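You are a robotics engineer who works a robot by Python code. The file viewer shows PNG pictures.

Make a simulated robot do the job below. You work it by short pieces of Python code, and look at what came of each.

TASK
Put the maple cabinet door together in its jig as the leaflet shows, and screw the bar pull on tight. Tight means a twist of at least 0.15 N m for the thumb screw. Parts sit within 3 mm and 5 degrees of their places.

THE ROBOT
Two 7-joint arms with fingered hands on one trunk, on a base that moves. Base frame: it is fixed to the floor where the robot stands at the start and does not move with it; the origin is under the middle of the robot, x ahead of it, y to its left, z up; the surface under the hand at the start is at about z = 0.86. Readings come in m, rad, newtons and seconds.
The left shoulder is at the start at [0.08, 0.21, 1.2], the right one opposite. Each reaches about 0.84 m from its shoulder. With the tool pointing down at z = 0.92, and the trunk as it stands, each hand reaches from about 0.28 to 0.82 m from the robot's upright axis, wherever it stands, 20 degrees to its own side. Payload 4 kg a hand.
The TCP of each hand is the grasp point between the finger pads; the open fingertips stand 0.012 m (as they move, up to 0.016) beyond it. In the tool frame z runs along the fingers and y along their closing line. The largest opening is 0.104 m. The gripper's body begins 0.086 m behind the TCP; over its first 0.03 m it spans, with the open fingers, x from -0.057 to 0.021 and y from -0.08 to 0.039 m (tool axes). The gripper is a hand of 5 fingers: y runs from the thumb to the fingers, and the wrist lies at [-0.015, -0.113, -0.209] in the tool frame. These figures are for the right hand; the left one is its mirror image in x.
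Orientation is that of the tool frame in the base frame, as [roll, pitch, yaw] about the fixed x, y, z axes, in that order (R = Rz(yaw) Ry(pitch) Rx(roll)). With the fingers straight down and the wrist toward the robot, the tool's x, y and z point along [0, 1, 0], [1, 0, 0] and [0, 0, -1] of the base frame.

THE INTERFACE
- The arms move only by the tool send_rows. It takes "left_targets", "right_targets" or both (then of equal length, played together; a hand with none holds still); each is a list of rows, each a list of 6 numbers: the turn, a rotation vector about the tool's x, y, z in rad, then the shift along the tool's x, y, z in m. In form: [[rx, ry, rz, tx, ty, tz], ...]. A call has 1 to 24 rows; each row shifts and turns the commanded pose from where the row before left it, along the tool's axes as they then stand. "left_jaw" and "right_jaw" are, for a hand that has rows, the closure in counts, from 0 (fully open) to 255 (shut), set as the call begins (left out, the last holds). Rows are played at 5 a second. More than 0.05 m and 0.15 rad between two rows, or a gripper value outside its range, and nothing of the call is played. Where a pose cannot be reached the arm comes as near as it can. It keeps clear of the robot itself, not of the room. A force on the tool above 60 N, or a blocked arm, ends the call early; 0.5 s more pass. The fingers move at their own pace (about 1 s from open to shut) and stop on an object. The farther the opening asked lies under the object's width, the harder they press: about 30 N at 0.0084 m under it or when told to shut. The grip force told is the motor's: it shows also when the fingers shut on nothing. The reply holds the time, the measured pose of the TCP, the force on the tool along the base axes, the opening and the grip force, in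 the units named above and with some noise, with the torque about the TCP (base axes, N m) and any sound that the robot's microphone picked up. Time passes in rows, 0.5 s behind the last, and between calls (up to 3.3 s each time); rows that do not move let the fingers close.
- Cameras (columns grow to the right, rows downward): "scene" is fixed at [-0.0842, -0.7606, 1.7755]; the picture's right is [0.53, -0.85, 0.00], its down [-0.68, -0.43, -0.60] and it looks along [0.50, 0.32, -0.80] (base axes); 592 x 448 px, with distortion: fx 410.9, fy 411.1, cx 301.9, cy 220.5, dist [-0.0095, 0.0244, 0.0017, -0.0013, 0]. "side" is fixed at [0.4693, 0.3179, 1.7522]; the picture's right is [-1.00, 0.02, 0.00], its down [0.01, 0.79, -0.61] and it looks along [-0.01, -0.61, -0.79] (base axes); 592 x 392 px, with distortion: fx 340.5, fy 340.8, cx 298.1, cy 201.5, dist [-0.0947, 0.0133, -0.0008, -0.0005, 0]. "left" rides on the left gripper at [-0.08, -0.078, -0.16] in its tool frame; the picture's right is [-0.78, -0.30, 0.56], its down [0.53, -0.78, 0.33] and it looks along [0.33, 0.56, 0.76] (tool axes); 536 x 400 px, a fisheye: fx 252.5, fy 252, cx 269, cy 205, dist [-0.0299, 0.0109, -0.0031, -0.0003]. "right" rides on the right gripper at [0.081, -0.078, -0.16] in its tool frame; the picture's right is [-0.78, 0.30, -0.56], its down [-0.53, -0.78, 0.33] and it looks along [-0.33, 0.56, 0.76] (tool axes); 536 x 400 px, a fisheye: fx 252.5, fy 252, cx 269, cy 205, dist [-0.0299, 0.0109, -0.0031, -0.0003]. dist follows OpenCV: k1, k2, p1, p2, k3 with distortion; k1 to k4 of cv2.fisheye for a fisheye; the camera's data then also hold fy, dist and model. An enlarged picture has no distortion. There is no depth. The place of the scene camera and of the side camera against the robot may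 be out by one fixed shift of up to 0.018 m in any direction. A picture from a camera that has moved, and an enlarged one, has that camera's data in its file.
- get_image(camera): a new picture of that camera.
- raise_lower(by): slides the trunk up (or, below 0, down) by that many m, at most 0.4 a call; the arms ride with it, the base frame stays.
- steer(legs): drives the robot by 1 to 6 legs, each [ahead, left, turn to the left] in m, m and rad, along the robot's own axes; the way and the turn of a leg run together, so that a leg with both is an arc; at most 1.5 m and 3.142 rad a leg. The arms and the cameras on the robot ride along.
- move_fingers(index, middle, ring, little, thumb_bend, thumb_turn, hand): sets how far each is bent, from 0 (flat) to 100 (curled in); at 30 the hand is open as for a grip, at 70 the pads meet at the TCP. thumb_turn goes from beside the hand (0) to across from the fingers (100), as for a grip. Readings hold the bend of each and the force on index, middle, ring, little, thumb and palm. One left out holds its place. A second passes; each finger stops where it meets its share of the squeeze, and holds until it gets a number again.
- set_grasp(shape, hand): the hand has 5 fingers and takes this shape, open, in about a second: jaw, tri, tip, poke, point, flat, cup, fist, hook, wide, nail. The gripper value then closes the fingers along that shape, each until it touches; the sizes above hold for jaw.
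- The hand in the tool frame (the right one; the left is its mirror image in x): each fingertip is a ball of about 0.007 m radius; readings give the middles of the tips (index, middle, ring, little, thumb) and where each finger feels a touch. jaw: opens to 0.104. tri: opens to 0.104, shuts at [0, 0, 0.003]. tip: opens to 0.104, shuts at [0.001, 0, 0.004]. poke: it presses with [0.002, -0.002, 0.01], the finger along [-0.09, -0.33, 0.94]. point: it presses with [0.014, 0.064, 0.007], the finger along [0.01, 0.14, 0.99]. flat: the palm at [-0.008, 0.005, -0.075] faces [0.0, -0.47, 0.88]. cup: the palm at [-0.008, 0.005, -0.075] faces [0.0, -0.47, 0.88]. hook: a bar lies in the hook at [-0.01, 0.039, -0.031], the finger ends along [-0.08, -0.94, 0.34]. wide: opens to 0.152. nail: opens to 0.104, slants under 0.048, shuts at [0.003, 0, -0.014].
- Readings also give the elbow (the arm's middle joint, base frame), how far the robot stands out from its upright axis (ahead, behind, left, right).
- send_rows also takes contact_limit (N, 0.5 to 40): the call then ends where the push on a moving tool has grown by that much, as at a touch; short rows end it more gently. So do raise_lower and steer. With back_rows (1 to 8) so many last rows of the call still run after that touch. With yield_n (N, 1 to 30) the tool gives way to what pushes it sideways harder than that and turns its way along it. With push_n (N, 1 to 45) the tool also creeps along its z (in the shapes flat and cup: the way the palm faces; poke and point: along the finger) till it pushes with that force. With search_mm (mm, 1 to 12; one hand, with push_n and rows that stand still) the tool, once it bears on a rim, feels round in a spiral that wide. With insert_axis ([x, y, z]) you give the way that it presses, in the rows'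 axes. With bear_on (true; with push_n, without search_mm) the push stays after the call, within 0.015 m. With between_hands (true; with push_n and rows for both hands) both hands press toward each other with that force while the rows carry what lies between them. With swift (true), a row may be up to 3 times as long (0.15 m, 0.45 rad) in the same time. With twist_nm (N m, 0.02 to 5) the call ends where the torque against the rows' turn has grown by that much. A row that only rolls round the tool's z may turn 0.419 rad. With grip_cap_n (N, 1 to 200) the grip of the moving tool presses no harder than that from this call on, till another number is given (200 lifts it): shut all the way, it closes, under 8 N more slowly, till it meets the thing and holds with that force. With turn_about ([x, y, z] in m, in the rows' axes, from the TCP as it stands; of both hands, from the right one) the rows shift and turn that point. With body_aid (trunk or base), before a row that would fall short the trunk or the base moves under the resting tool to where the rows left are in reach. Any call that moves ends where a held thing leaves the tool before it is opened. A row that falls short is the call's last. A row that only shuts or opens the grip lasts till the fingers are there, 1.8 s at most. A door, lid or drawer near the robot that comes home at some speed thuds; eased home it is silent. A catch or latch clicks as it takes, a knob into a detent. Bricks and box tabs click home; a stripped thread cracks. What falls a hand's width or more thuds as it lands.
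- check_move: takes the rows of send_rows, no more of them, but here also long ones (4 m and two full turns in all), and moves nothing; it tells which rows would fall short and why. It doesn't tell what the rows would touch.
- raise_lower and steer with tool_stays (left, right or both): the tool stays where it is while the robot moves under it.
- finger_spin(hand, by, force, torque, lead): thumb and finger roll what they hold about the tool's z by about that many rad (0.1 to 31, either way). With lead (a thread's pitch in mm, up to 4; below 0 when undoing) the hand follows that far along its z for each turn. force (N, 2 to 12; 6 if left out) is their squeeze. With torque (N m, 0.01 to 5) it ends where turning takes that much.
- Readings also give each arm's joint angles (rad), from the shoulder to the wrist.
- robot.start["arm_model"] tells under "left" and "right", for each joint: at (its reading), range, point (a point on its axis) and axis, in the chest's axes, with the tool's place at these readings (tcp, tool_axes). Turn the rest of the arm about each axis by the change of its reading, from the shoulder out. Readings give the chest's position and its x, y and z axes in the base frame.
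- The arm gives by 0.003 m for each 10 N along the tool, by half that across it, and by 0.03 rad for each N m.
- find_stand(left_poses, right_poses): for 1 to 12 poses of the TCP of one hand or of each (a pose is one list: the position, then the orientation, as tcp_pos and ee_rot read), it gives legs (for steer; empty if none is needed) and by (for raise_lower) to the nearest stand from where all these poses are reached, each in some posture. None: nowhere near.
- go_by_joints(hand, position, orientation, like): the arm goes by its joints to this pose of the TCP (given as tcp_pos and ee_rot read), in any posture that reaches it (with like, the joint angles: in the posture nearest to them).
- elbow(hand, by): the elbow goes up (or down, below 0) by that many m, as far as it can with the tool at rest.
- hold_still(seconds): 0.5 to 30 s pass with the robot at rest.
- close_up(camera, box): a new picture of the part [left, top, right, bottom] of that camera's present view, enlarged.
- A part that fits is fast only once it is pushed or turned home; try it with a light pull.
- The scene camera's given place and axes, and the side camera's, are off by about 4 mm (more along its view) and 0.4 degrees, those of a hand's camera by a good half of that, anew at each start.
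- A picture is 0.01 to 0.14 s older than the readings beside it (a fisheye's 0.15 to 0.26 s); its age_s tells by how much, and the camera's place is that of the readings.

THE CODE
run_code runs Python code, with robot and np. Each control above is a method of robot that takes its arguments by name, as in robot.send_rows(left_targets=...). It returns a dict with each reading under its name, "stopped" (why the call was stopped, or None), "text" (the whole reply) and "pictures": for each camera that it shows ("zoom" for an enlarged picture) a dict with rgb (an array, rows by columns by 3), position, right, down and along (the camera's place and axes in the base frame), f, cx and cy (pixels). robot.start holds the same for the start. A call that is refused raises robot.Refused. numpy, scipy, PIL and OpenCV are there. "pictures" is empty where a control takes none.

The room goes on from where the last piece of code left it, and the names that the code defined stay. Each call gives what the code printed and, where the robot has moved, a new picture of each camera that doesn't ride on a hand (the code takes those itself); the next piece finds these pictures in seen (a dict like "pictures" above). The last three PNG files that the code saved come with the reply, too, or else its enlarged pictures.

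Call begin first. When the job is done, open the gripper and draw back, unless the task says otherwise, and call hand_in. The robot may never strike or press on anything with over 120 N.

Request:
begin()

```text
The code runs in /workdir/runs/start0.
time: 0.0
left_tcp_pos: [0.5973, -0.0231, 1.0999]
left_ee_rot: [-3.139, -0.002, 1.57]
left_ft_force: [-0.5, 0.3, -0.5]
left_torque: [-0.01, -0.01, -0.02]
left_opening: 0.1036
left_grasp_force: 0.1
left_shape: jaw
left_bend: [30.0, 30.0, 30.0, 30.0, 30.0, 97.0]
left_finger forces: [0.1, 0.0, 0.1, 0.0, 0.0, 0.1]
left_fingertips: [[-0.0058, 0.058, 0.0029], [0.0113, 0.0585, 0.004], [0.0278, 0.0599, -0.0003], [0.0429, 0.058, -0.019], [-0.001, -0.0594, 0.0024]]
left_joint angles: [-0.449, 1.204, -0.075, 1.215, -0.229, -1.829, 0.372]
left_elbow: [0.3267, 0.0934, 1.0736]
right_tcp_pos: [0.3444, -0.4519, 1.1585]
right_ee_rot: [-3.139, -0.001, 1.57]
right_ft_force: [-0.7, -0.2, -0.2]
right_torque: [0.01, -0.02, 0.02]
right_opening: 0.1037
right_grasp_force: 0.1
right_shape: jaw
right_bend: [30.0, 30.0, 30.0, 30.0, 30.0, 97.0]
right_finger forces: [0.1, 0.0, 0.0, 0.0, 0.0, 0.0]
right_fingertips: [[0.0057, 0.058, 0.0025], [-0.0107, 0.0592, 0.0037], [-0.0279, 0.0594, -0.0009], [-0.043, 0.0571, -0.0191], [0.0, -0.0588, 0.0022]]
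right_joint angles: [1.492, 1.297, -0.497, 1.808, 1.386, -2.012, 0.035]
right_elbow: [0.0947, -0.4921, 1.0998]
trunk travel left (down, up): [-0.575, 0.265]
robot x, y, heading: [0.0029, -0.0043, -0.001]
stands out: [0.675, 0.27, 0.294, 0.557]
chest position: [0.0018, -0.0027, 1.2006]
chest axes: [[1.0, 0.0, -0.0023], [0.0, 1.0, 0.0018], [0.0023, -0.0018, 1.0]]
at 0 s; pictures: scene, side
```

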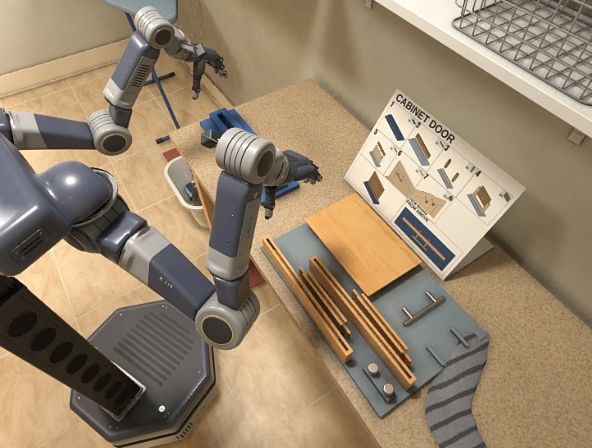

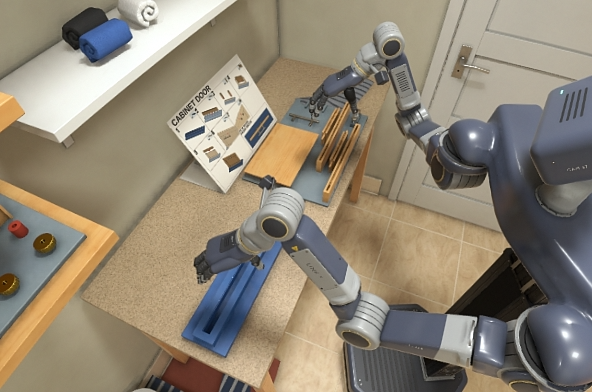

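```python
from PIL import Image
def save(p,name):
    Image.fromarray(np.asarray(p['rgb']).astype(np.uint8)).save(name)
r=robot.close_up(camera='scene',box=[340,80,530,285]); save(r['pictures']['zoom'],'a.png'); print(r['text']); print(r['pictures']['zoom']['rgb'].shape)
r=robot.close_up(camera='scene',box=[255,185,495,425]); save(r['pictures']['zoom'],'b.png')
r=robot.close_up(camera='side',box=[160,50,285,200]); save(r['pictures']['zoom'],'c.png')
print({k:v for k,v in r['pictures']['zoom'].items() if k!='rgb'})
print(robot.start.keys())
print(robot.start['arm_model'])
```

```text
2.19 times; it has an f, cx and cy of its own
(450, 592, 3)
{'position': array([0.4693, 0.3179, 1.7522]), 'right': array([-0.9998,  0.0189,  0.    ]), 'down': array([ 0.015 ,  0.7914, -0.6111]), 'along': array([-0.0115, -0.611 , -0.7916]), 'f': 862.2, 'cx': 493.2, 'cy': 396.2, 'age_s': 0.055}
dict_keys(['stopped', 'text', 'time', 'left_tcp_pos', 'left_ee_rot', 'left_ft_force', 'left_torque', 'left_opening', 'left_grasp_force', 'left_shape', 'left_bend', 'left_finger forces', 'left_fingertips', 'left_joint angles', 'left_elbow', 'right_tcp_pos', 'right_ee_rot', 'right_ft_force', 'right_torque', 'right_opening', 'right_grasp_force', 'right_shape', 'right_bend', 'right_finger forces', 'right_fingertips', 'right_joint angles', 'right_elbow', 'trunk travel left (down, up)', 'robot x, y, heading', 'stands out', 'chest position', 'chest axes', 'pictures', 'arm_model'])
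{'left': {'at': [-0.44925, 1.20428, -0.07522, 1.21457, -0.22864, -1.82963, 0.37141], 'range': [[-1.8675, 1.8675], [-1.15192, 2.16421], [-2.56563, 2.56563], [0.03491, 2.56563], [-2.86234, 2.86234], [-2.00713, 2.00713], [-3.00197, 3.00197]], 'point': [[0.077, 0.2122, 0.0699], [0.0772, 0.2121, -0.0001], [0.1529, 0.1756, -0.0321], [0.324, 0.0947, -0.1254], [0.3642, 0.0673, -0.0403], [0.479, -0.0039, 0.1126], [0.5213, -0.004, 0.0568]], 'axis': [[-0.0023, 0.0018, 1.0], [-0.4342, -0.9008, 0.0006], [-0.8418, 0.406, 0.3557], [-0.4571, -0.8867, -0.0697], [-0.5626, 0.349, -0.7494], [-0.2891, -0.9324, -0.2171], [-0.6047, 0.002, 0.7965]], 'slides': [False, False, False, False, False, False, False], 'tcp': [0.5932, -0.0194, -0.0962], 'tool_axes': [[0.0001, 1.0, -0.0025], [1.0, -0.0001, 0.0036], [0.0036, -0.0025, -1.0]]}, 'right': {'at': [1.49156, 1.29643, -0.49742, 1.80816, 1.38527, -2.01306, 0.03438], 'range': [[-1.8675, 1.8675], [-1.15192, 2.16421], [-2.56563, 2.56563], [0.03491, 2.56563], [-2.86234, 2.86234], [-2.00713, 2.00713], [-3.00197, 3.00197]], 'point': [[0.077, -0.2078, 0.0706], [0.0772, -0.2079, 0.0006], [0.0841, -0.2943, -0.0236], [0.0904, -0.4919, -0.097], [0.1308, -0.4691, -0.0106], [0.2248, -0.4624, 0.1703], [0.2671, -0.4625, 0.1145]], 'axis': [[0.0023, -0.0018, -1.0], [-0.9969, -0.0791, -0.0022], [0.0768, -0.96, -0.2691], [-0.8669, -0.1976, 0.4576], [0.4606, 0.0333, 0.887], [0.0273, -0.9994, 0.0233], [0.6046, -0.002, -0.7965]], 'slides': [False, False, False, False, False, False, False], 'tcp': [0.339, -0.4479, -0.0386], 'tool_axes': [[0.0001, 1.0, -0.0025], [1.0, -0.0001, 0.0035], [0.0035, -0.0025, -1.0]]}}
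at 0 s; pictures: a.png, b.png, c.png
```

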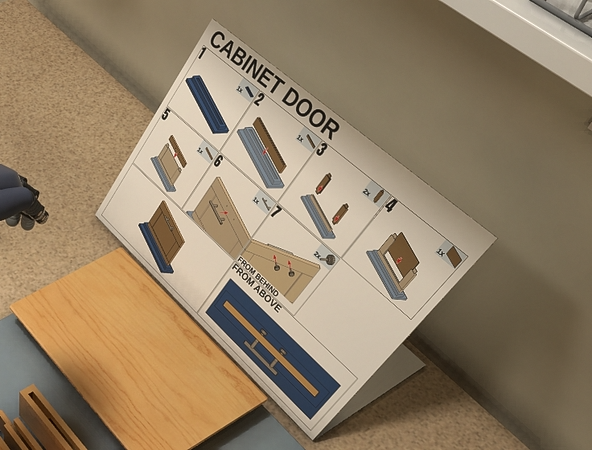

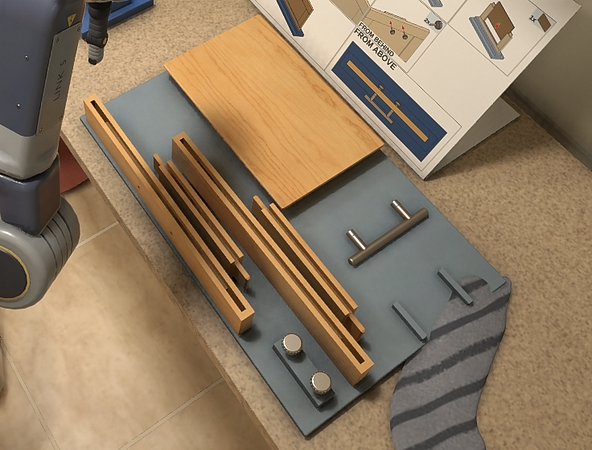

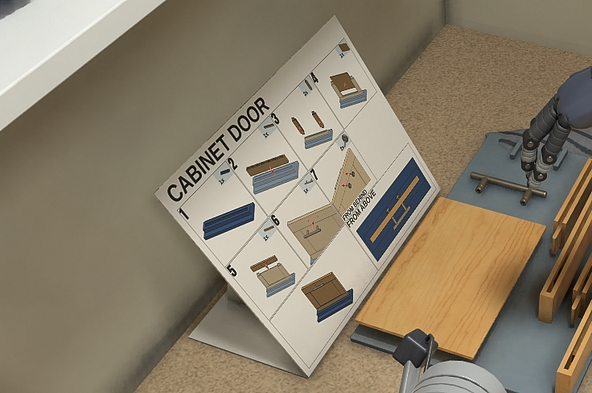

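```python
r=robot.close_up(camera='scene',box=[375,100,470,175]); save(r['pictures']['zoom'],'a.png'); print(r['text'])
r=robot.close_up(camera='scene',box=[350,135,450,225]); save(r['pictures']['zoom'],'b.png')
r=robot.close_up(camera='scene',box=[385,160,505,275]); save(r['pictures']['zoom'],'c.png')
```

```text
5.97 times; it has an f, cx and cy of its own
at 0 s; pictures: a.png, b.png, c.png
```

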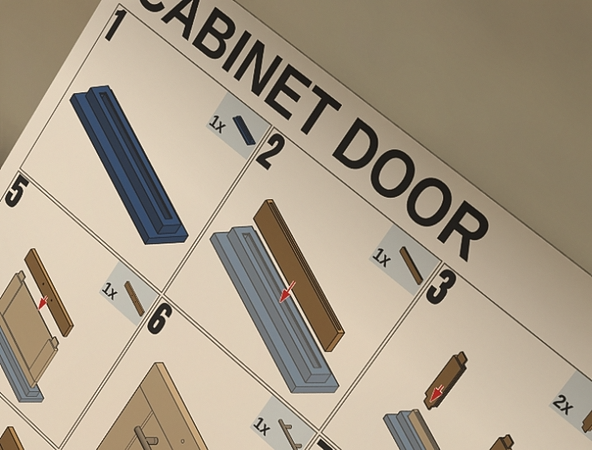

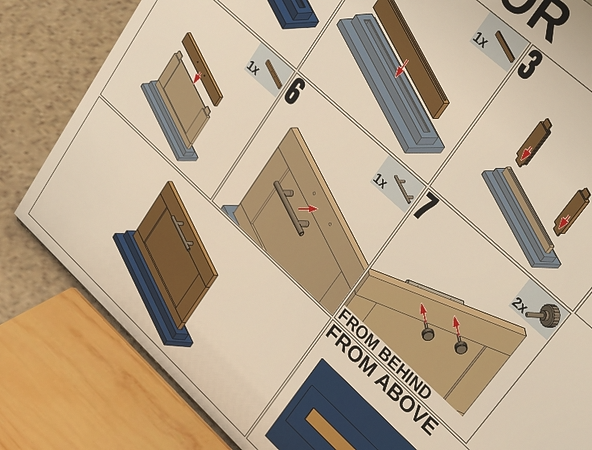

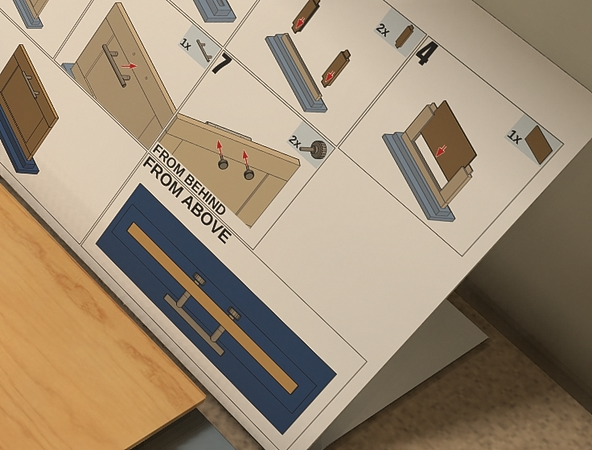

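```python
r=robot.get_image(camera='left'); save(r['pictures']['left'],'a.png'); print({k:v for k,v in r['pictures']['left'].items() if k!='rgb'})
r=robot.get_image(camera='right'); save(r['pictures']['right'],'b.png')
r=robot.close_up(camera='side',box=[160,220,320,370]); save(r['pictures']['zoom'],'c.png')
```

```text
{'position': array([ 0.5209, -0.1033,  1.2606]), 'right': array([-0.2968, -0.7754, -0.5574]), 'down': array([-0.7763,  0.5358, -0.332 ]), 'along': array([ 0.5561,  0.3341, -0.761 ]), 'f': 252.5, 'cx': 269.0, 'cy': 205.0, 'fy': 252.0, 'dist': array([-0.0299,  0.0109, -0.0031, -0.0003]), 'model': 'fisheye', 'age_s': 0.213}
at 0 s; pictures: a.png, b.png, c.png
```

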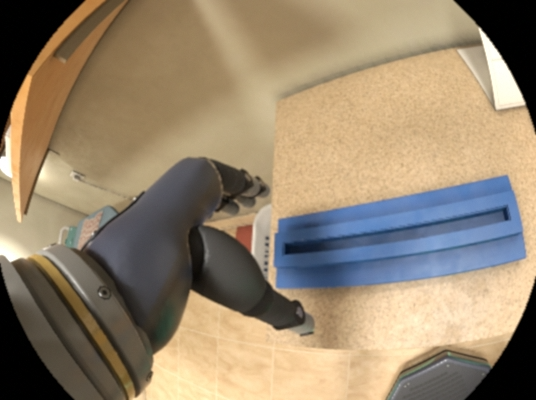

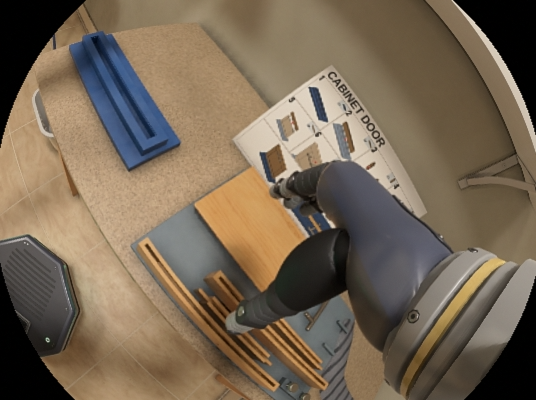

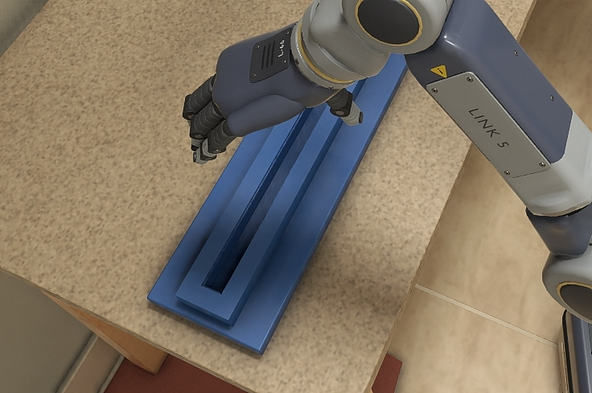

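```python
Z={}
def zoom(cam,box,name):
    r=robot.close_up(camera=cam,box=box); p=r['pictures']['zoom']; save(p,name+'.png'); Z[name]=p; return p
zoom('scene',[255,225,375,325],'z1')
zoom('scene',[315,305,435,425],'z2')
zoom('scene',[390,280,500,380],'z3')
```

```text
at 0 s; pictures: z1.png, z2.png, z3.png
```

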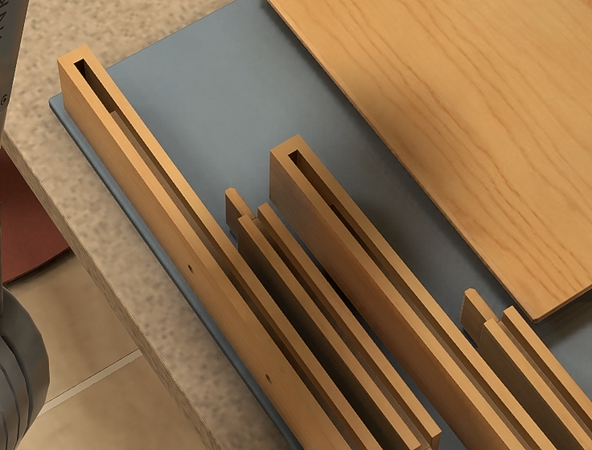

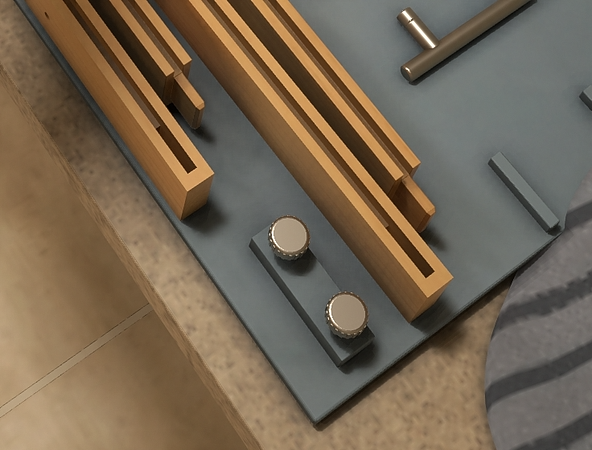

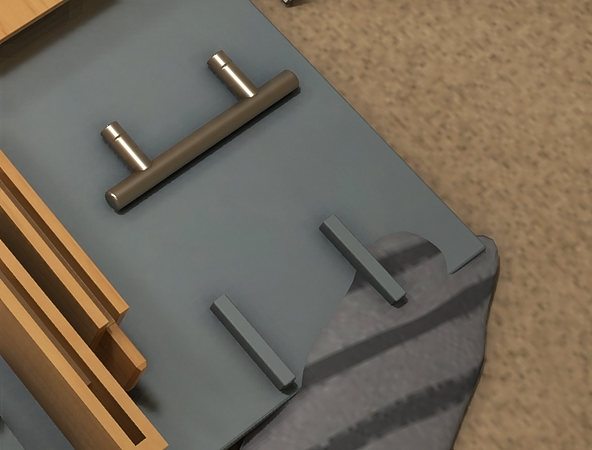

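```python
import cv2, json
from scipy.spatial.transform import Rotation as Rot
np.set_printoptions(precision=4,suppress=True,linewidth=160)
def camR(p): 
    M=np.array([p['right'],p['down'],p['along']],float)
    u,s,vt=np.linalg.svd(M); return u@vt
def Kof(p): return np.array([[p['f'],0,p['cx']],[0,p.get('fy',p['f']),p['cy']],[0,0,1.]])
def ray(p,uv):
    uv=np.array(uv,float).reshape(1,1,2); K=Kof(p)
    if p.get('model')=='fisheye':
        x=(uv[0,0,0]-K[0,2])/K[0,0]; y=(uv[0,0,1]-K[1,2])/K[1,1]; td=np.hypot(x,y); k=p['dist']; t=td
        for i in range(20): t=td/(1+k[0]*t**2+k[1]*t**4+k[2]*t**6+k[3]*t**8)
        d=np.array([np.sin(t)*x/max(td,1e-9),np.sin(t)*y/max(td,1e-9),np.cos(t)])
    elif p.get('dist') is not None:
        n=cv2.undistortPoints(uv,K,np.array(p['dist'],float))[0,0]; d=np.array([n[0],n[1],1])
    else:
        d=np.array([(uv[0,0,0]-K[0,2])/K[0,0],(uv[0,0,1]-K[1,2])/K[1,1],1])
    d=camR(p).T@d
    return np.array(p['position'],float),d/np.linalg.norm(d)
def proj(p,X):
    X=np.atleast_2d(np.array(X,float)); c=(X-p['position'])@camR(p).T; K=Kof(p)
    if p.get('model')=='fisheye':
        r=np.hypot(c[:,0],c[:,1]); t=np.arctan2(r,c[:,2]); k=p['dist']; td=t*(1+k[0]*t**2+k[1]*t**4+k[2]*t**6+k[3]*t**8)
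        x=c[:,0]/np.maximum(r,1e-9)*td; y=c[:,1]/np.maximum(r,1e-9)*td
        return np.stack([K[0,0]*x+K[0,2],K[1,1]*y+K[1,2]],1)
    if p.get('dist') is not None:
        return cv2.projectPoints(c.reshape(-1,1,3),np.zeros(3),np.zeros(3),K,np.array(p['dist'],float))[0].reshape(-1,2)
    return np.stack([K[0,0]*c[:,0]/c[:,2]+K[0,2],K[1,1]*c[:,1]/c[:,2]+K[1,2]],1)
def onz(p,uv,z):
    o,d=ray(p,uv); return o+d*(z-o[2])/d[2]
def onplane(p,uv,P0,n):
    o,d=ray(p,uv); return o+d*np.dot(np.array(P0)-o,n)/np.dot(d,n)
def tri(*obs):
    A=np.zeros((3,3)); b=np.zeros(3); rs=[]
    for p,uv in obs:
        o,d=ray(p,uv); M=np.eye(3)-np.outer(d,d); A+=M; b+=M@o; rs.append((o,M))
    X=np.linalg.solve(A,b); return X,np.array([np.linalg.norm(M@(X-o)) for o,M in rs])
S0=robot.start['pictures']
print({k:v for k,v in S0['scene'].items() if k!='rgb'})
zoom('side',[290,85,385,210],'z4')
zoom('side',[235,110,335,200],'z5')
for n,uv in dict(a=(379,417),b=(262,246),c=(489,335)).items(): print(n,onz(S0['scene'],uv,0.865))
for n,uv in dict(j1=(181,335),j2=(226,356),t1=(82,298),t2=(255,392)).items(): print(n,onz(S0['side'],uv,0.86))
```

```text
{'position': array([-0.0842, -0.7606,  1.7755]), 'right': array([ 0.5338, -0.8456,  0.    ]), 'down': array([-0.6794, -0.4289, -0.5954]), 'along': array([ 0.5035,  0.3179, -0.8034]), 'f': 410.9, 'cx': 301.9, 'cy': 220.5, 'fy': 411.1, 'dist': array([-0.0095,  0.0244,  0.0017, -0.0013,  0.    ]), 'model': 'radial', 'age_s': 0.056}
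a [ 0.1498 -0.7989  0.865 ]
b [ 0.3596 -0.3561  0.865 ]
c [ 0.44   -0.9365  0.865 ]
j1 [0.7681 0.0607 0.86  ]
j2 [0.6454 0.1129 0.86  ]
t1 [ 1.0725 -0.038   0.86  ]
t2 [0.5689 0.1963 0.86  ]
at 0 s; pictures: z4.png, z5.png
```

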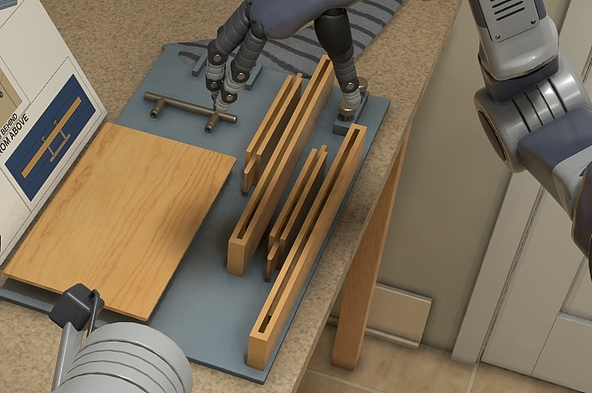

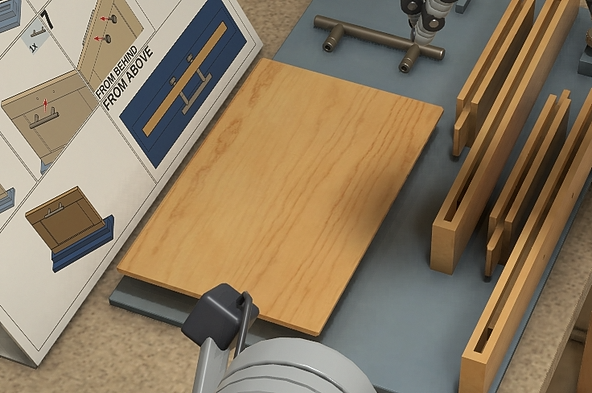

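```python
def t2(n1,u1,n2,u2):
    X,e=tri((Z[n1],u1),(Z[n2],u2)); return X,e
pts={
 'B_left_top_front':('z1',(58,60),'z4',(267,340)),
 'B_left_top_back':('z1',(86,45),'z4',(248,335)),
 'A_left_top_front':('z1',(270,150),'z4',(245,243)),
 'A_left_top_back':('z1',(299,134),'z4',(228,239)),
 'B_right_top_front':('z2',(187,191),'z4',(366,126)),
 'B_right_top_back':('z2',(214,173),'z4',(352,124)),
 'B_right_bot_front':('z2',(181,219),'z4',(362,150)),
 'A_right_top_front':('z2',(427,296),'z4',(334,58)),
 'mat_left_front':('z1',(49,99),'z4',(264,380)),
 'mat_right_front':('z2',(318,424),'z4',(390,98)),
 'panel_right_front':('z1',(535,320),'z4',(235,157)),
}
TH=np.radians(-25.4)
def Rz(a): return Rot.from_euler('z',a).as_matrix()
def toT(X): return np.array(X)@Rz(TH)
def frT(X): return np.array(X)@Rz(TH).T
for k,v in pts.items():
    X,e=t2(*v); print(k,X,toT(X),e)
```

```text
B_left_top_front [ 0.3577 -0.3633  0.9101] [ 0.4789 -0.1747  0.9101] [0.0008 0.0008]
B_left_top_back [ 0.3759 -0.3705  0.9091] [ 0.4985 -0.1735  0.9091] [0.0017 0.0017]
A_left_top_front [ 0.3709 -0.4972  0.914 ] [ 0.5483 -0.29    0.914 ] [0.0026 0.0026]
A_left_top_back [ 0.389  -0.5048  0.9126] [ 0.568  -0.2892  0.9126] [0.0028 0.0028]
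B_right_top_front [ 0.2102 -0.6888  0.9159] [ 0.4854 -0.532   0.9159] [0.0044 0.0044]
B_right_top_back [ 0.227  -0.6961  0.9137] [ 0.5037 -0.5315  0.9137] [0.0034 0.0034]
B_right_bot_front [ 0.2084 -0.6905  0.8761] [ 0.4845 -0.5344  0.8761] [0.0052 0.0052]
A_right_top_front [ 0.232  -0.8254  0.9135] [ 0.5636 -0.6461  0.9135] [0.0062 0.0062]
mat_left_front [ 0.3583 -0.3509  0.8582] [ 0.4742 -0.1633  0.8582] [0.0005 0.0005]
mat_right_front [ 0.1549 -0.8053  0.8653] [ 0.4853 -0.661   0.8653] [0.0052 0.0052]
panel_right_front [ 0.3702 -0.6627  0.8917] [ 0.6187 -0.4399  0.8917] [0.0044 0.0044]
at 0 s; pictures: none, as the robot has not moved
```

```python
TH=np.radians(-24.4)
LAST=dict(robot.start)
def upd(r):
    for k,v in r.items():
        if k not in('pictures',): LAST[k]=v
    return r
def pose(h):
    return np.array(LAST[h+'_tcp_pos'],float),Rot.from_euler('xyz',LAST[h+'_ee_rot']).as_matrix()
def poseT(h):
    p,R=pose(h); return toT(p),Rz(TH).T@R
def mkrows(p0,R0,p1,R1,dl=0.045,da=0.14,n=None):
    rv=Rot.from_matrix(R0.T@R1).as_rotvec()
    if n is None: n=max(1,int(np.ceil(max(np.linalg.norm(p1-p0)/dl,np.linalg.norm(rv)/da))))
    rows=[];R=R0.copy()
    for i in range(n):
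        rows.append([float(x) for x in list(rv/n)+list(R.T@(p1-p0)/n)]); R=R@Rot.from_rotvec(rv/n).as_matrix()
    return rows
def st(h):
    p,R=poseT(h)
    print(h,'T',p,'x',R[:,0].round(3),'y',R[:,1].round(3),'z',R[:,2].round(3),'F',toT(LAST[h+'_ft_force']).round(1),'M',toT(LAST[h+'_torque']).round(2),'open',LAST[h+'_opening'],'grip',LAST[h+'_grasp_force'],'ff',LAST[h+'_finger forces'],'stopped',LAST['stopped'])
def send(h,rows,jaw=None,**kw):
    r=None
    for i in range(0,len(rows),24):
        a={h+'_targets':rows[i:i+24]}
        if jaw is not None: a[h+'_jaw']=int(jaw)
        r=upd(robot.send_rows(**a,**kw))
        if r['stopped']: print('STOP',r['stopped']); break
    return r
def goT(h,p=None,R=None,jaw=None,dl=0.045,da=0.14,n=None,hold=0,**kw):
    p0,R0=poseT(h)
    p=p0 if p is None else np.array(p,float); R=R0 if R is None else R
    rows=mkrows(p0,R0,p,R,dl,da,n)+[[0.]*6]*hold
    return send(h,rows,jaw,**kw)
def chk(h,p,R):
    p0,R0=poseT(h); rows=mkrows(p0,R0,np.array(p,float),R)
    if len(rows)>24: rows=mkrows(p0,R0,np.array(p,float),R,n=24)
    return robot.check_move(**{h+'_targets':rows})
DOWN=np.array([[0,1,0],[1,0,0],[0,0,-1.]])  # columns x,y,z in table frame
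def RT(ax,deg): return Rot.from_euler(ax,deg,degrees=True).as_matrix()
IM={}
def snap(cam,name):
    r=robot.get_image(camera=cam); p=r['pictures'][cam]; IM[name]=p; save(p,name+'.png'); return p
r=upd(robot.steer(legs=[[0.0,0.0,float(TH)]])); print(r['text'])
st('left'); st('right')
snap('right','r1'); snap('left','l1')
```

```text
time: 1.8
left_tcp_pos: [0.5363, -0.2664, 1.1015]
left_ee_rot: [-3.137, 0.0, 1.146]
left_ft_force: [-0.6, 0.0, 0.0]
left_torque: [-0.01, -0.02, 0.02]
left_opening: 0.1036
left_grasp_force: 0.0
left_shape: jaw
left_bend: [30.0, 30.0, 30.0, 30.0, 30.0, 97.0]
left_finger forces: [0.0, 0.0, 0.0, 0.0, 0.1, 0.0]
left_fingertips: [[-0.0058, 0.058, 0.0029], [0.0113, 0.0585, 0.004], [0.0278, 0.0599, -0.0003], [0.0429, 0.058, -0.019], [-0.001, -0.0594, 0.0024]]
left_joint angles: [-0.449, 1.206, -0.075, 1.213, -0.229, -1.831, 0.37]
left_elbow: [0.3314, -0.0513, 1.0741]
right_tcp_pos: [0.1292, -0.5534, 1.1584]
right_ee_rot: [-3.141, -0.003, 1.146]
right_ft_force: [0.3, 0.3, 0.0]
right_torque: [-0.01, -0.01, 0.02]
right_opening: 0.1037
right_grasp_force: 0.0
right_shape: jaw
right_bend: [30.0, 30.0, 30.0, 30.0, 30.0, 97.0]
right_finger forces: [0.0, 0.0, 0.0, 0.0, 0.2, 0.1]
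right_fingertips: [[0.0057, 0.058, 0.0025], [-0.0107, 0.0592, 0.0037], [-0.0279, 0.0594, -0.0009], [-0.043, 0.0571, -0.0191], [0.0, -0.0588, 0.0022]]
right_joint angles: [1.491, 1.297, -0.497, 1.808, 1.386, -2.014, 0.035]
right_elbow: [-0.1157, -0.4872, 1.1015]
trunk travel left (down, up): [-0.575, 0.265]
robot x, y, heading: [-0.0014, 0.0004, -0.428]
stands out: [0.675, 0.27, 0.295, 0.556]
chest position: [0.0026, -0.0023, 1.2003]
chest axes: [[0.9115, -0.4113, -0.0026], [0.4114, 0.9115, 0.0013], [0.0019, -0.0023, 1.0]]
left T [ 0.5985 -0.0211  1.1015] x [-0.001  1.    -0.   ] y [ 1.     0.001 -0.005] z [-0.005 -0.    -1.   ] F [-0.5 -0.2  0. ] M [-0.   -0.02  0.02] open 0.1036 grip 0.0 ff [0.0, 0.0, 0.0, 0.0, 0.1, 0.0] stopped None
right T [ 0.3463 -0.4506  1.1584] x [-0.001  1.     0.003] y [ 1.     0.001 -0.001] z [-0.001  0.003 -1.   ] F [0.1 0.4 0. ] M [-0.   -0.01  0.02] open 0.1037 grip 0.0 ff [0.0, 0.0, 0.0, 0.0, 0.2, 0.1] stopped None
at 2 s; pictures: scene, side, r1.png, l1.png
```

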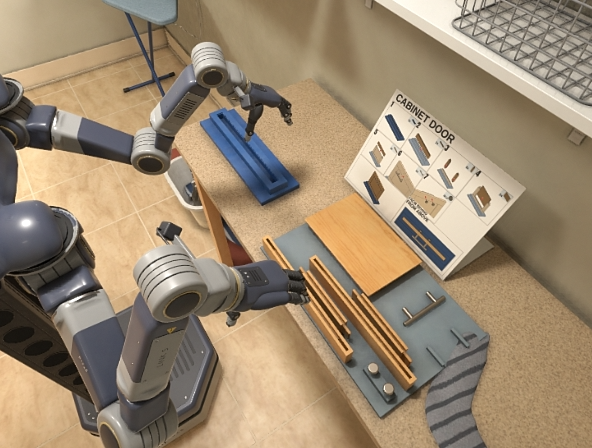

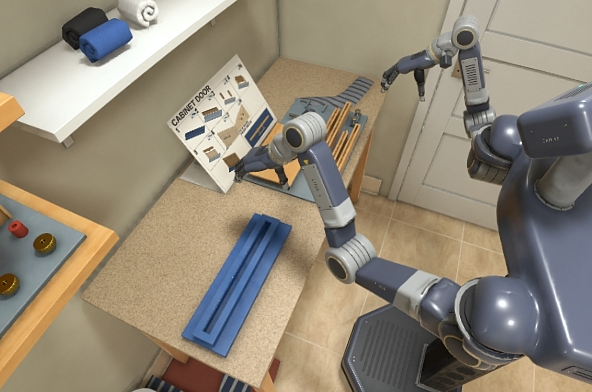

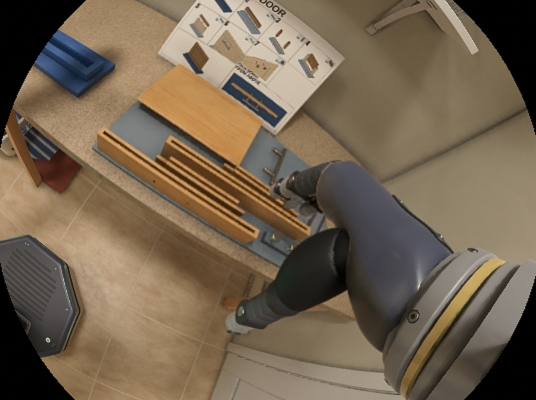

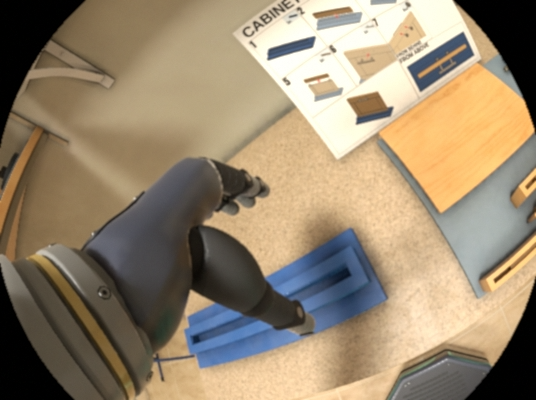

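```python
zoom('left',[300,0,490,140],'z6')
zoom('scene',[190,100,310,210],'z7')
zoom('side',[160,205,310,365],'z8')
print({k:v for k,v in Z['z6'].items() if k!='rgb'})
```

```text
{'position': array([ 0.4333, -0.3079,  1.2593]), 'right': array([-0.5892, -0.5844, -0.5579]), 'down': array([-0.4894,  0.8076, -0.329 ]), 'along': array([ 0.6429,  0.0792, -0.7619]), 'f': 265.6, 'cx': -33.7, 'cy': 569.4, 'age_s': 0.204}
at 2 s; pictures: z6.png, z7.png, z8.png
```

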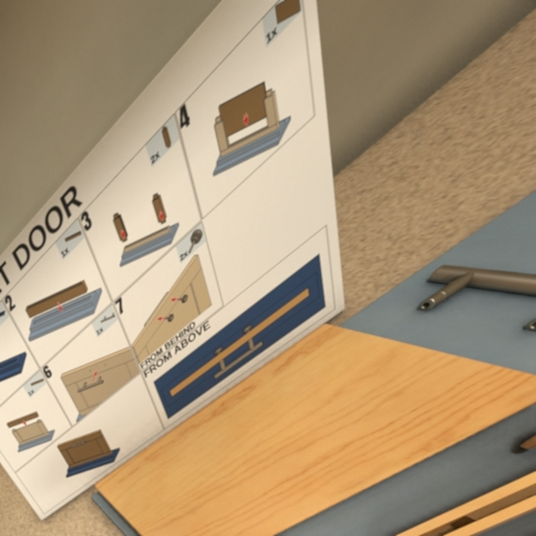

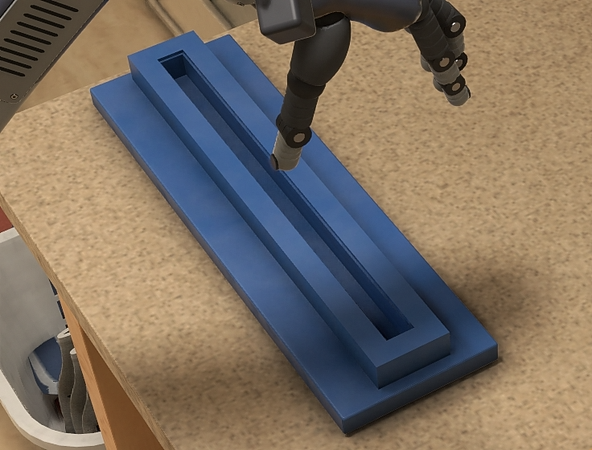

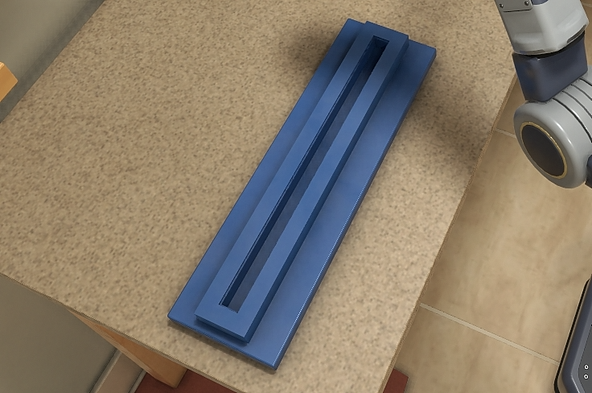

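```python
pts={
 'base_right_front':('z7',(343,420),'z8',(437,49)),
 'base_right_back':('z7',(498,346),'z8',(348,18)),
 'base_left_front':('z7',(90,88),'z8',(277,362)),
 'base_left_back':('z7',(231,34),'z8',(167,317)),
 'top_right_front':('z7',(376,367),'z8',(409,36)),
 'top_right_back':('z7',(450,332),'z8',(367,22)),
 'top_left_front':('z7',(128,56),'z8',(246,336)),
 'top_left_back':('z7',(194,31),'z8',(195,314)),
 'slot_right_front':('z7',(386,339),'z8',(389,40)),
 'slot_right_back':('z7',(414,326),'z8',(374,35)),
 'slot_left_front':('z7',(157,59),'z8',(238,312)),
 'slot_left_back':('z7',(182,50),'z8',(219,304)),
}
for k,v in pts.items():
    X,e=t2(*v); print(k,toT(X),e)
U=frT([1,0,0]);V=frT([0,1,0])
for uv in [(82,298),(255,392),(280,58),(385,86)]: print('table',toT(onz(S0['side'],uv,0.86)))
for uu in (1.0,1.03):
    print('bracket',toT(onplane(S0['side'],(67,143),U*uu,U)),toT(onplane(S0['scene'],(577,137),U*uu,U)))
print(tri((S0['side'],(67,143)),(IM['l1'],(110,80))))
X,e=tri((S0['side'],(67,143)),(IM['l1'],(110,80)));print(toT(X))
zoom('side',[0,0,250,392],'z9')
zoom('left',[0,20,160,260],'z10')
```

```text
base_right_front [ 0.5458 -0.049   0.8673] [0.0006 0.0006]
base_right_back [ 0.6766 -0.0485  0.8646] [0.0012 0.0012]
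base_left_front [0.5442 0.3676 0.8674] [0.004 0.004]
base_left_back [0.6772 0.3744 0.8598] [0.0034 0.0034]
top_right_front [ 0.5805 -0.0386  0.8914] [0.0005 0.0005]
top_right_back [ 0.6415 -0.038   0.8898] [0.0005 0.0005]
top_left_front [0.58   0.3614 0.8883] [0.0037 0.0037]
top_left_back [0.641  0.3635 0.8858] [0.0033 0.0033]
slot_right_front [ 0.5999 -0.0214  0.8933] [0.0005 0.0005]
slot_right_back [ 0.6223 -0.0213  0.8926] [0.0002 0.0002]
slot_left_front [0.599  0.3446 0.8889] [0.0025 0.0025]
slot_left_back [0.622  0.3454 0.8875] [0.0023 0.0023]
table [0.9924 0.4085 0.86  ]
table [0.437  0.4138 0.86  ]
table [ 1.0123 -0.9489  0.86  ]
table [ 0.4671 -0.9209  0.86  ]
bracket [1.     0.1799 1.2476] [ 1.     -0.5202  1.2439]
bracket [1.03   0.1669 1.2261] [ 1.03   -0.5121  1.223 ]
(array([ 1.0176, -0.2891,  1.2214]), array([0.0068, 0.0068]))
[1.0462 0.1571 1.2214]
at 2 s; pictures: z9.png, z10.png
```

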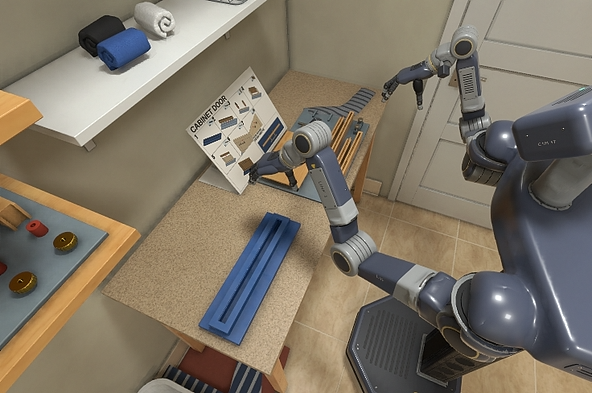

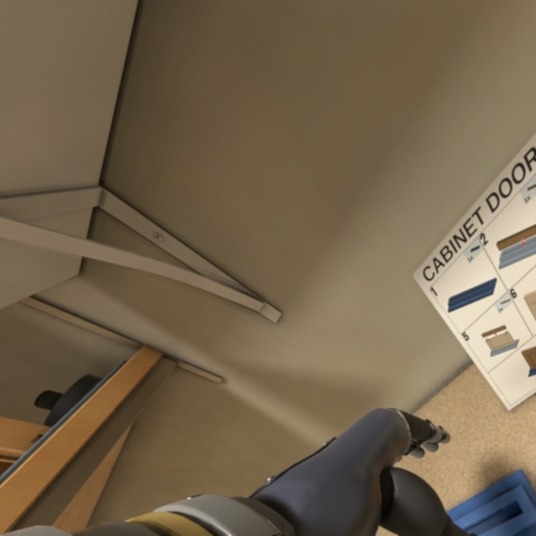

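```python
for uv in [(100,187),(82,272),(280,318),(224,380),(176,366),(165,355)]: print(uv,toT(onplane(Z['z10'],uv,U*1.04,U)))
for z in (1.38,1.40,1.42): print('white front corner',z,toT(onz(S0['side'],(57,137),z)))
for z in (1.2,1.25,1.3): print('wood shelf front corner',z,toT(onz(S0['side'],(117,233),z)),toT(onz(S0['side'],(0,180),z)))
for z in (1.5,1.55,1.6): print('upper wood shelf',z,toT(onz(S0['side'],(22,100),z)))
print(chk('left',[0.60,0.17,1.08],DOWN)['text'])
print(chk('right',[0.50,-0.45,1.05],DOWN)['text'])
```

```text
(100, 187) [1.04   0.1456 1.4081]
(82, 272) [1.04   0.2718 1.4075]
(280, 318) [1.04   0.1538 1.2169]
(224, 380) [1.04   0.3557 1.235 ]
(176, 366) [1.04   0.3708 1.2995]
(165, 355) [1.04   0.3555 1.3163]
white front corner 1.38 [0.8454 0.2553 1.38  ]
white front corner 1.4 [0.8158 0.2675 1.4   ]
white front corner 1.42 [0.7863 0.2798 1.42  ]
wood shelf front corner 1.2 [0.7601 0.3044 1.2   ] [1.1275 0.3094 1.2   ]
wood shelf front corner 1.25 [0.7181 0.3206 1.25  ] [1.0522 0.3252 1.25  ]
wood shelf front corner 1.3 [0.6761 0.3368 1.3   ] [0.977  0.3409 1.3   ]
upper wood shelf 1.5 [0.7794 0.2937 1.5   ]
upper wood shelf 1.55 [0.6836 0.3313 1.55  ]
upper wood shelf 1.6 [0.5878 0.3689 1.6   ]
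every row is in reach
left fingertips at the last pose, as now bent (base frame): [[0.666, -0.121, 1.077], [0.674, -0.106, 1.077], [0.682, -0.091, 1.081], [0.685, -0.076, 1.1], [0.562, -0.068, 1.078]]
every row is in reach
right fingertips at the last pose, as now bent (base frame): [[0.323, -0.633, 1.047], [0.317, -0.649, 1.046], [0.31, -0.665, 1.05], [0.302, -0.678, 1.069], [0.214, -0.591, 1.048]]
at 2 s; pictures: scene, side
```

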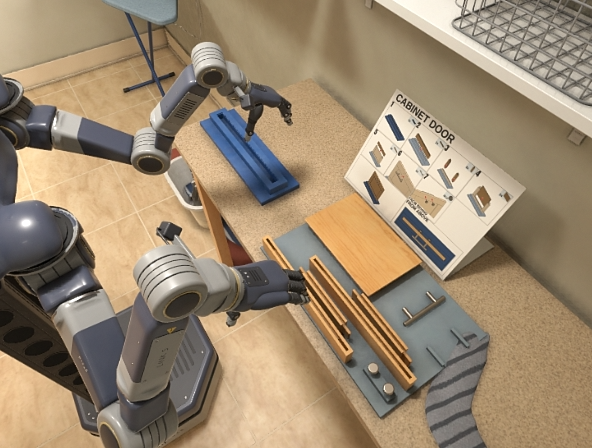

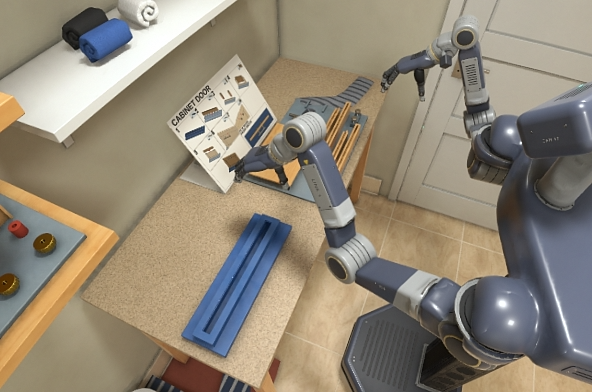

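```python
def zoomat(cam,XT,half,name,aspect=1.34):
    p=robot.get_image(camera=cam)['pictures'][cam]
    uv=proj(p,frT(XT))[0]; H,W=p['rgb'].shape[:2]
    hw=half*aspect
    cx=min(max(uv[0],hw),W-hw); cy=min(max(uv[1],half),H-half)
    q=zoom(cam,[int(round(cx-hw)),int(round(cy-half)),int(round(cx+hw)),int(round(cy+half))],name)
    q['cam']=cam; p['cam']=cam; IM[name]=p
    if cam in('left','right'): q['tcp']=pose(cam); p['tcp']=pose(cam)
    return q
views=[([0.56,0.10,1.02],RT('z',0)@DOWN),
       ([0.60,0.16,1.02],RT('z',-35)@DOWN),
       ([0.62,0.16,1.04],RT('z',30)@RT('y',10)@DOWN),
       ([0.56,0.02,1.00],RT('y',-20)@DOWN),
       ([0.56,0.10,1.05],RT('x',-20)@DOWN)]
for i,(p,R) in enumerate(views):
    c=chk('left',p,R)['text']; print(c.split('\n')[0])
    if not c.startswith('every'): continue
    goT('left',p,R,hold=2); st('left')
    zoomat('left',[0.62,0.0,0.88],75,'cl%d'%i)
```

```text
every row is in reach
left T [0.5613 0.0975 1.0201] x [-0.  1.  0.] y [1.    0.    0.002] z [ 0.002  0.    -1.   ] F [-0.1  0.2  1. ] M [0.01 0.   0.  ] open 0.1036 grip 0.0 ff [0.0, 0.1, 0.1, 0.0, 0.0, 0.0] stopped None
every row is in reach
left T [0.5972 0.1628 1.0213] x [0.571 0.821 0.004] y [ 0.821 -0.571  0.006] z [ 0.007  0.    -1.   ] F [-0.1 -0.2 -0.4] M [-0.02 -0.03 -0.01] open 0.1036 grip 0.1 ff [0.0, 0.0, 0.1, 0.0, 0.1, 0.1] stopped None
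every row is in reach
left T [0.6223 0.1607 1.0393] x [-0.499  0.867  0.002] y [ 0.852  0.491 -0.181] z [-0.158 -0.088 -0.984] F [ 0.2  0.8 -0.8] M [-0.   -0.01 -0.05] open 0.1036 grip 0.1 ff [0.1, 0.1, 0.0, 0.0, 0.1, 0.1] stopped None
every row is in reach
left T [0.559  0.0195 0.9985] x [-0.001  1.     0.005] y [ 0.94  -0.001  0.342] z [ 0.342  0.005 -0.94 ] F [-0.1 -0.2  0.5] M [ 0.02  0.01 -0.04] open 0.1036 grip 0.0 ff [0.1, 0.0, 0.0, 0.1, 0.0, 0.1] stopped None
every row is in reach
left T [0.5609 0.0997 1.0489] x [ 0.001  0.939 -0.344] y [ 1.    -0.001 -0.001] z [-0.001 -0.344 -0.939] F [-0.   0.1  0.1] M [-0.   -0.01 -0.02] open 0.1036 grip 0.1 ff [0.0, 0.0, 0.0, 0.0, 0.0, 0.0] stopped None
at 12 s; pictures: scene, side, cl2.png, cl3.png, cl4.png
```

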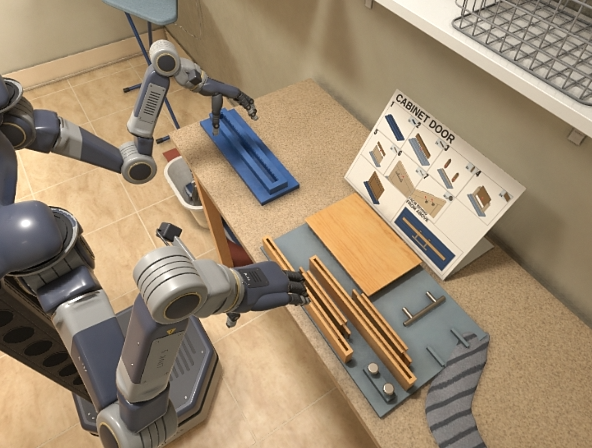

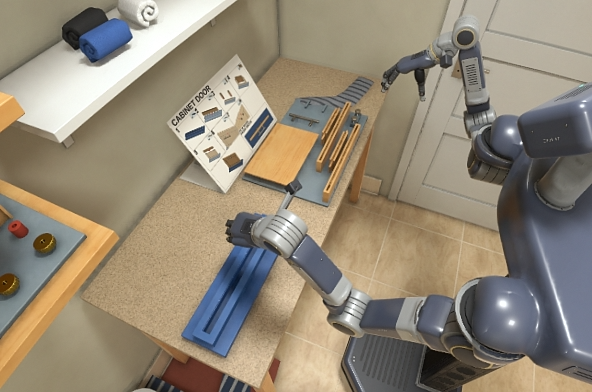

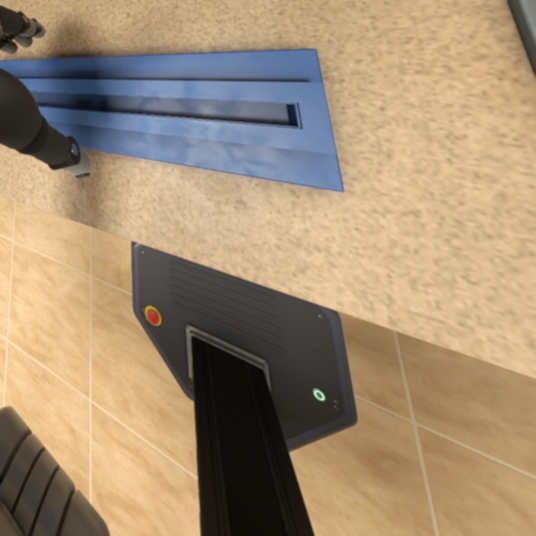

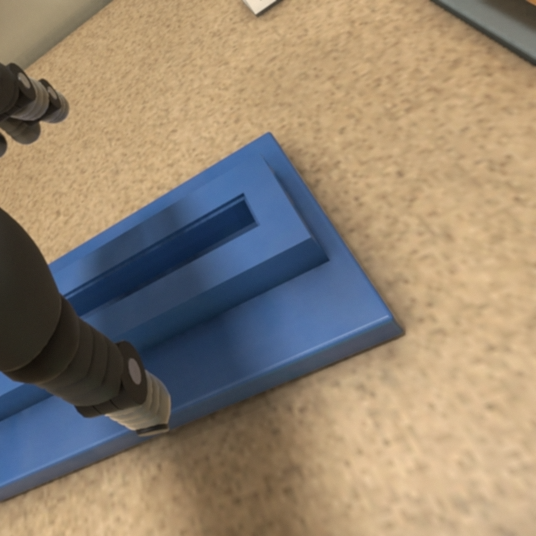

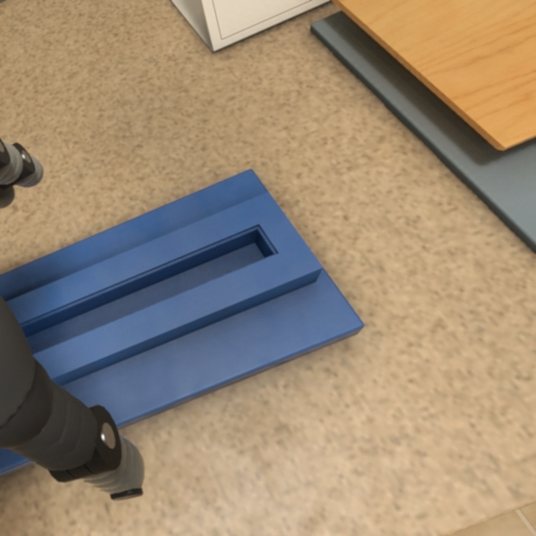

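```python
for i in range(5):
    r=upd(robot.hold_still(seconds=0.5)); print(r['left_tcp_pos'],r['left_ee_rot'],r['right_tcp_pos'],r['right_ee_rot'],r['robot x, y, heading'],r['chest position'],r['left_ft_force'])
    p=robot.get_image(camera='left')['pictures']['left']; print('   ',p['position'],p['along'])
def ortho(p,z,u0,u1,v0,v1,res=0.0005):
    us=np.arange(u1,u0,-res); vs=np.arange(v1,v0,-res)
    UU,VV=np.meshgrid(us,vs,indexing='ij')
    P=np.stack([UU.ravel(),VV.ravel(),np.full(UU.size,z)],1)
    uv=proj(p,frT(P)).astype(np.float32).reshape(UU.shape+(2,))
    return cv2.remap(np.asarray(p['rgb']),uv[...,0],uv[...,1],cv2.INTER_CUBIC)
O=[ortho(Z['cl%d'%i],0.85,0.46,0.80,-0.16,0.12) for i in range(5)]
Image.fromarray(np.vstack([np.hstack(O[:3]),np.hstack(O[3:]+[O[0]*0])])).resize((1260,1020)).save('a.png')
```

```text
[0.5524, -0.1409, 1.0488] [-3.141, 0.348, 1.145] [0.1271, -0.5534, 1.1576] [-3.141, -0.003, 1.146] [-0.0014, 0.0004, -0.428] [0.002, -0.0026, 1.2003] [0.6, -0.9, -0.2]
    [ 0.4718 -0.1269  1.226 ] [ 0.5288 -0.1816 -0.8291]
[0.5524, -0.1409, 1.0488] [-3.141, 0.348, 1.145] [0.1272, -0.5533, 1.1576] [-3.141, -0.003, 1.146] [-0.0014, 0.0004, -0.428] [0.002, -0.0025, 1.2003] [-0.3, -0.1, 0.0]
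    [ 0.4719 -0.1269  1.2259] [ 0.5289 -0.1815 -0.829 ]
[0.5524, -0.1408, 1.0488] [-3.141, 0.348, 1.145] [0.1272, -0.5533, 1.1576] [-3.141, -0.003, 1.146] [-0.0014, 0.0004, -0.428] [0.002, -0.0025, 1.2003] [-0.4, 0.2, -0.1]
    [ 0.4719 -0.1269  1.2259] [ 0.5289 -0.1815 -0.8291]
[0.5524, -0.1408, 1.0488] [-3.141, 0.348, 1.145] [0.1272, -0.5533, 1.1576] [-3.141, -0.003, 1.146] [-0.0014, 0.0004, -0.428] [0.002, -0.0025, 1.2003] [0.2, -0.9, 0.4]
    [ 0.4719 -0.1269  1.2259] [ 0.5289 -0.1815 -0.8291]
[0.5524, -0.1408, 1.0488] [-3.141, 0.348, 1.145] [0.1272, -0.5533, 1.1576] [-3.141, -0.003, 1.146] [-0.0014, 0.0004, -0.428] [0.002, -0.0025, 1.2003] [-0.3, 0.3, 0.2]
    [ 0.4719 -0.1269  1.2259] [ 0.5289 -0.1815 -0.8291]
at 14 s; pictures: scene, side, a.png
```

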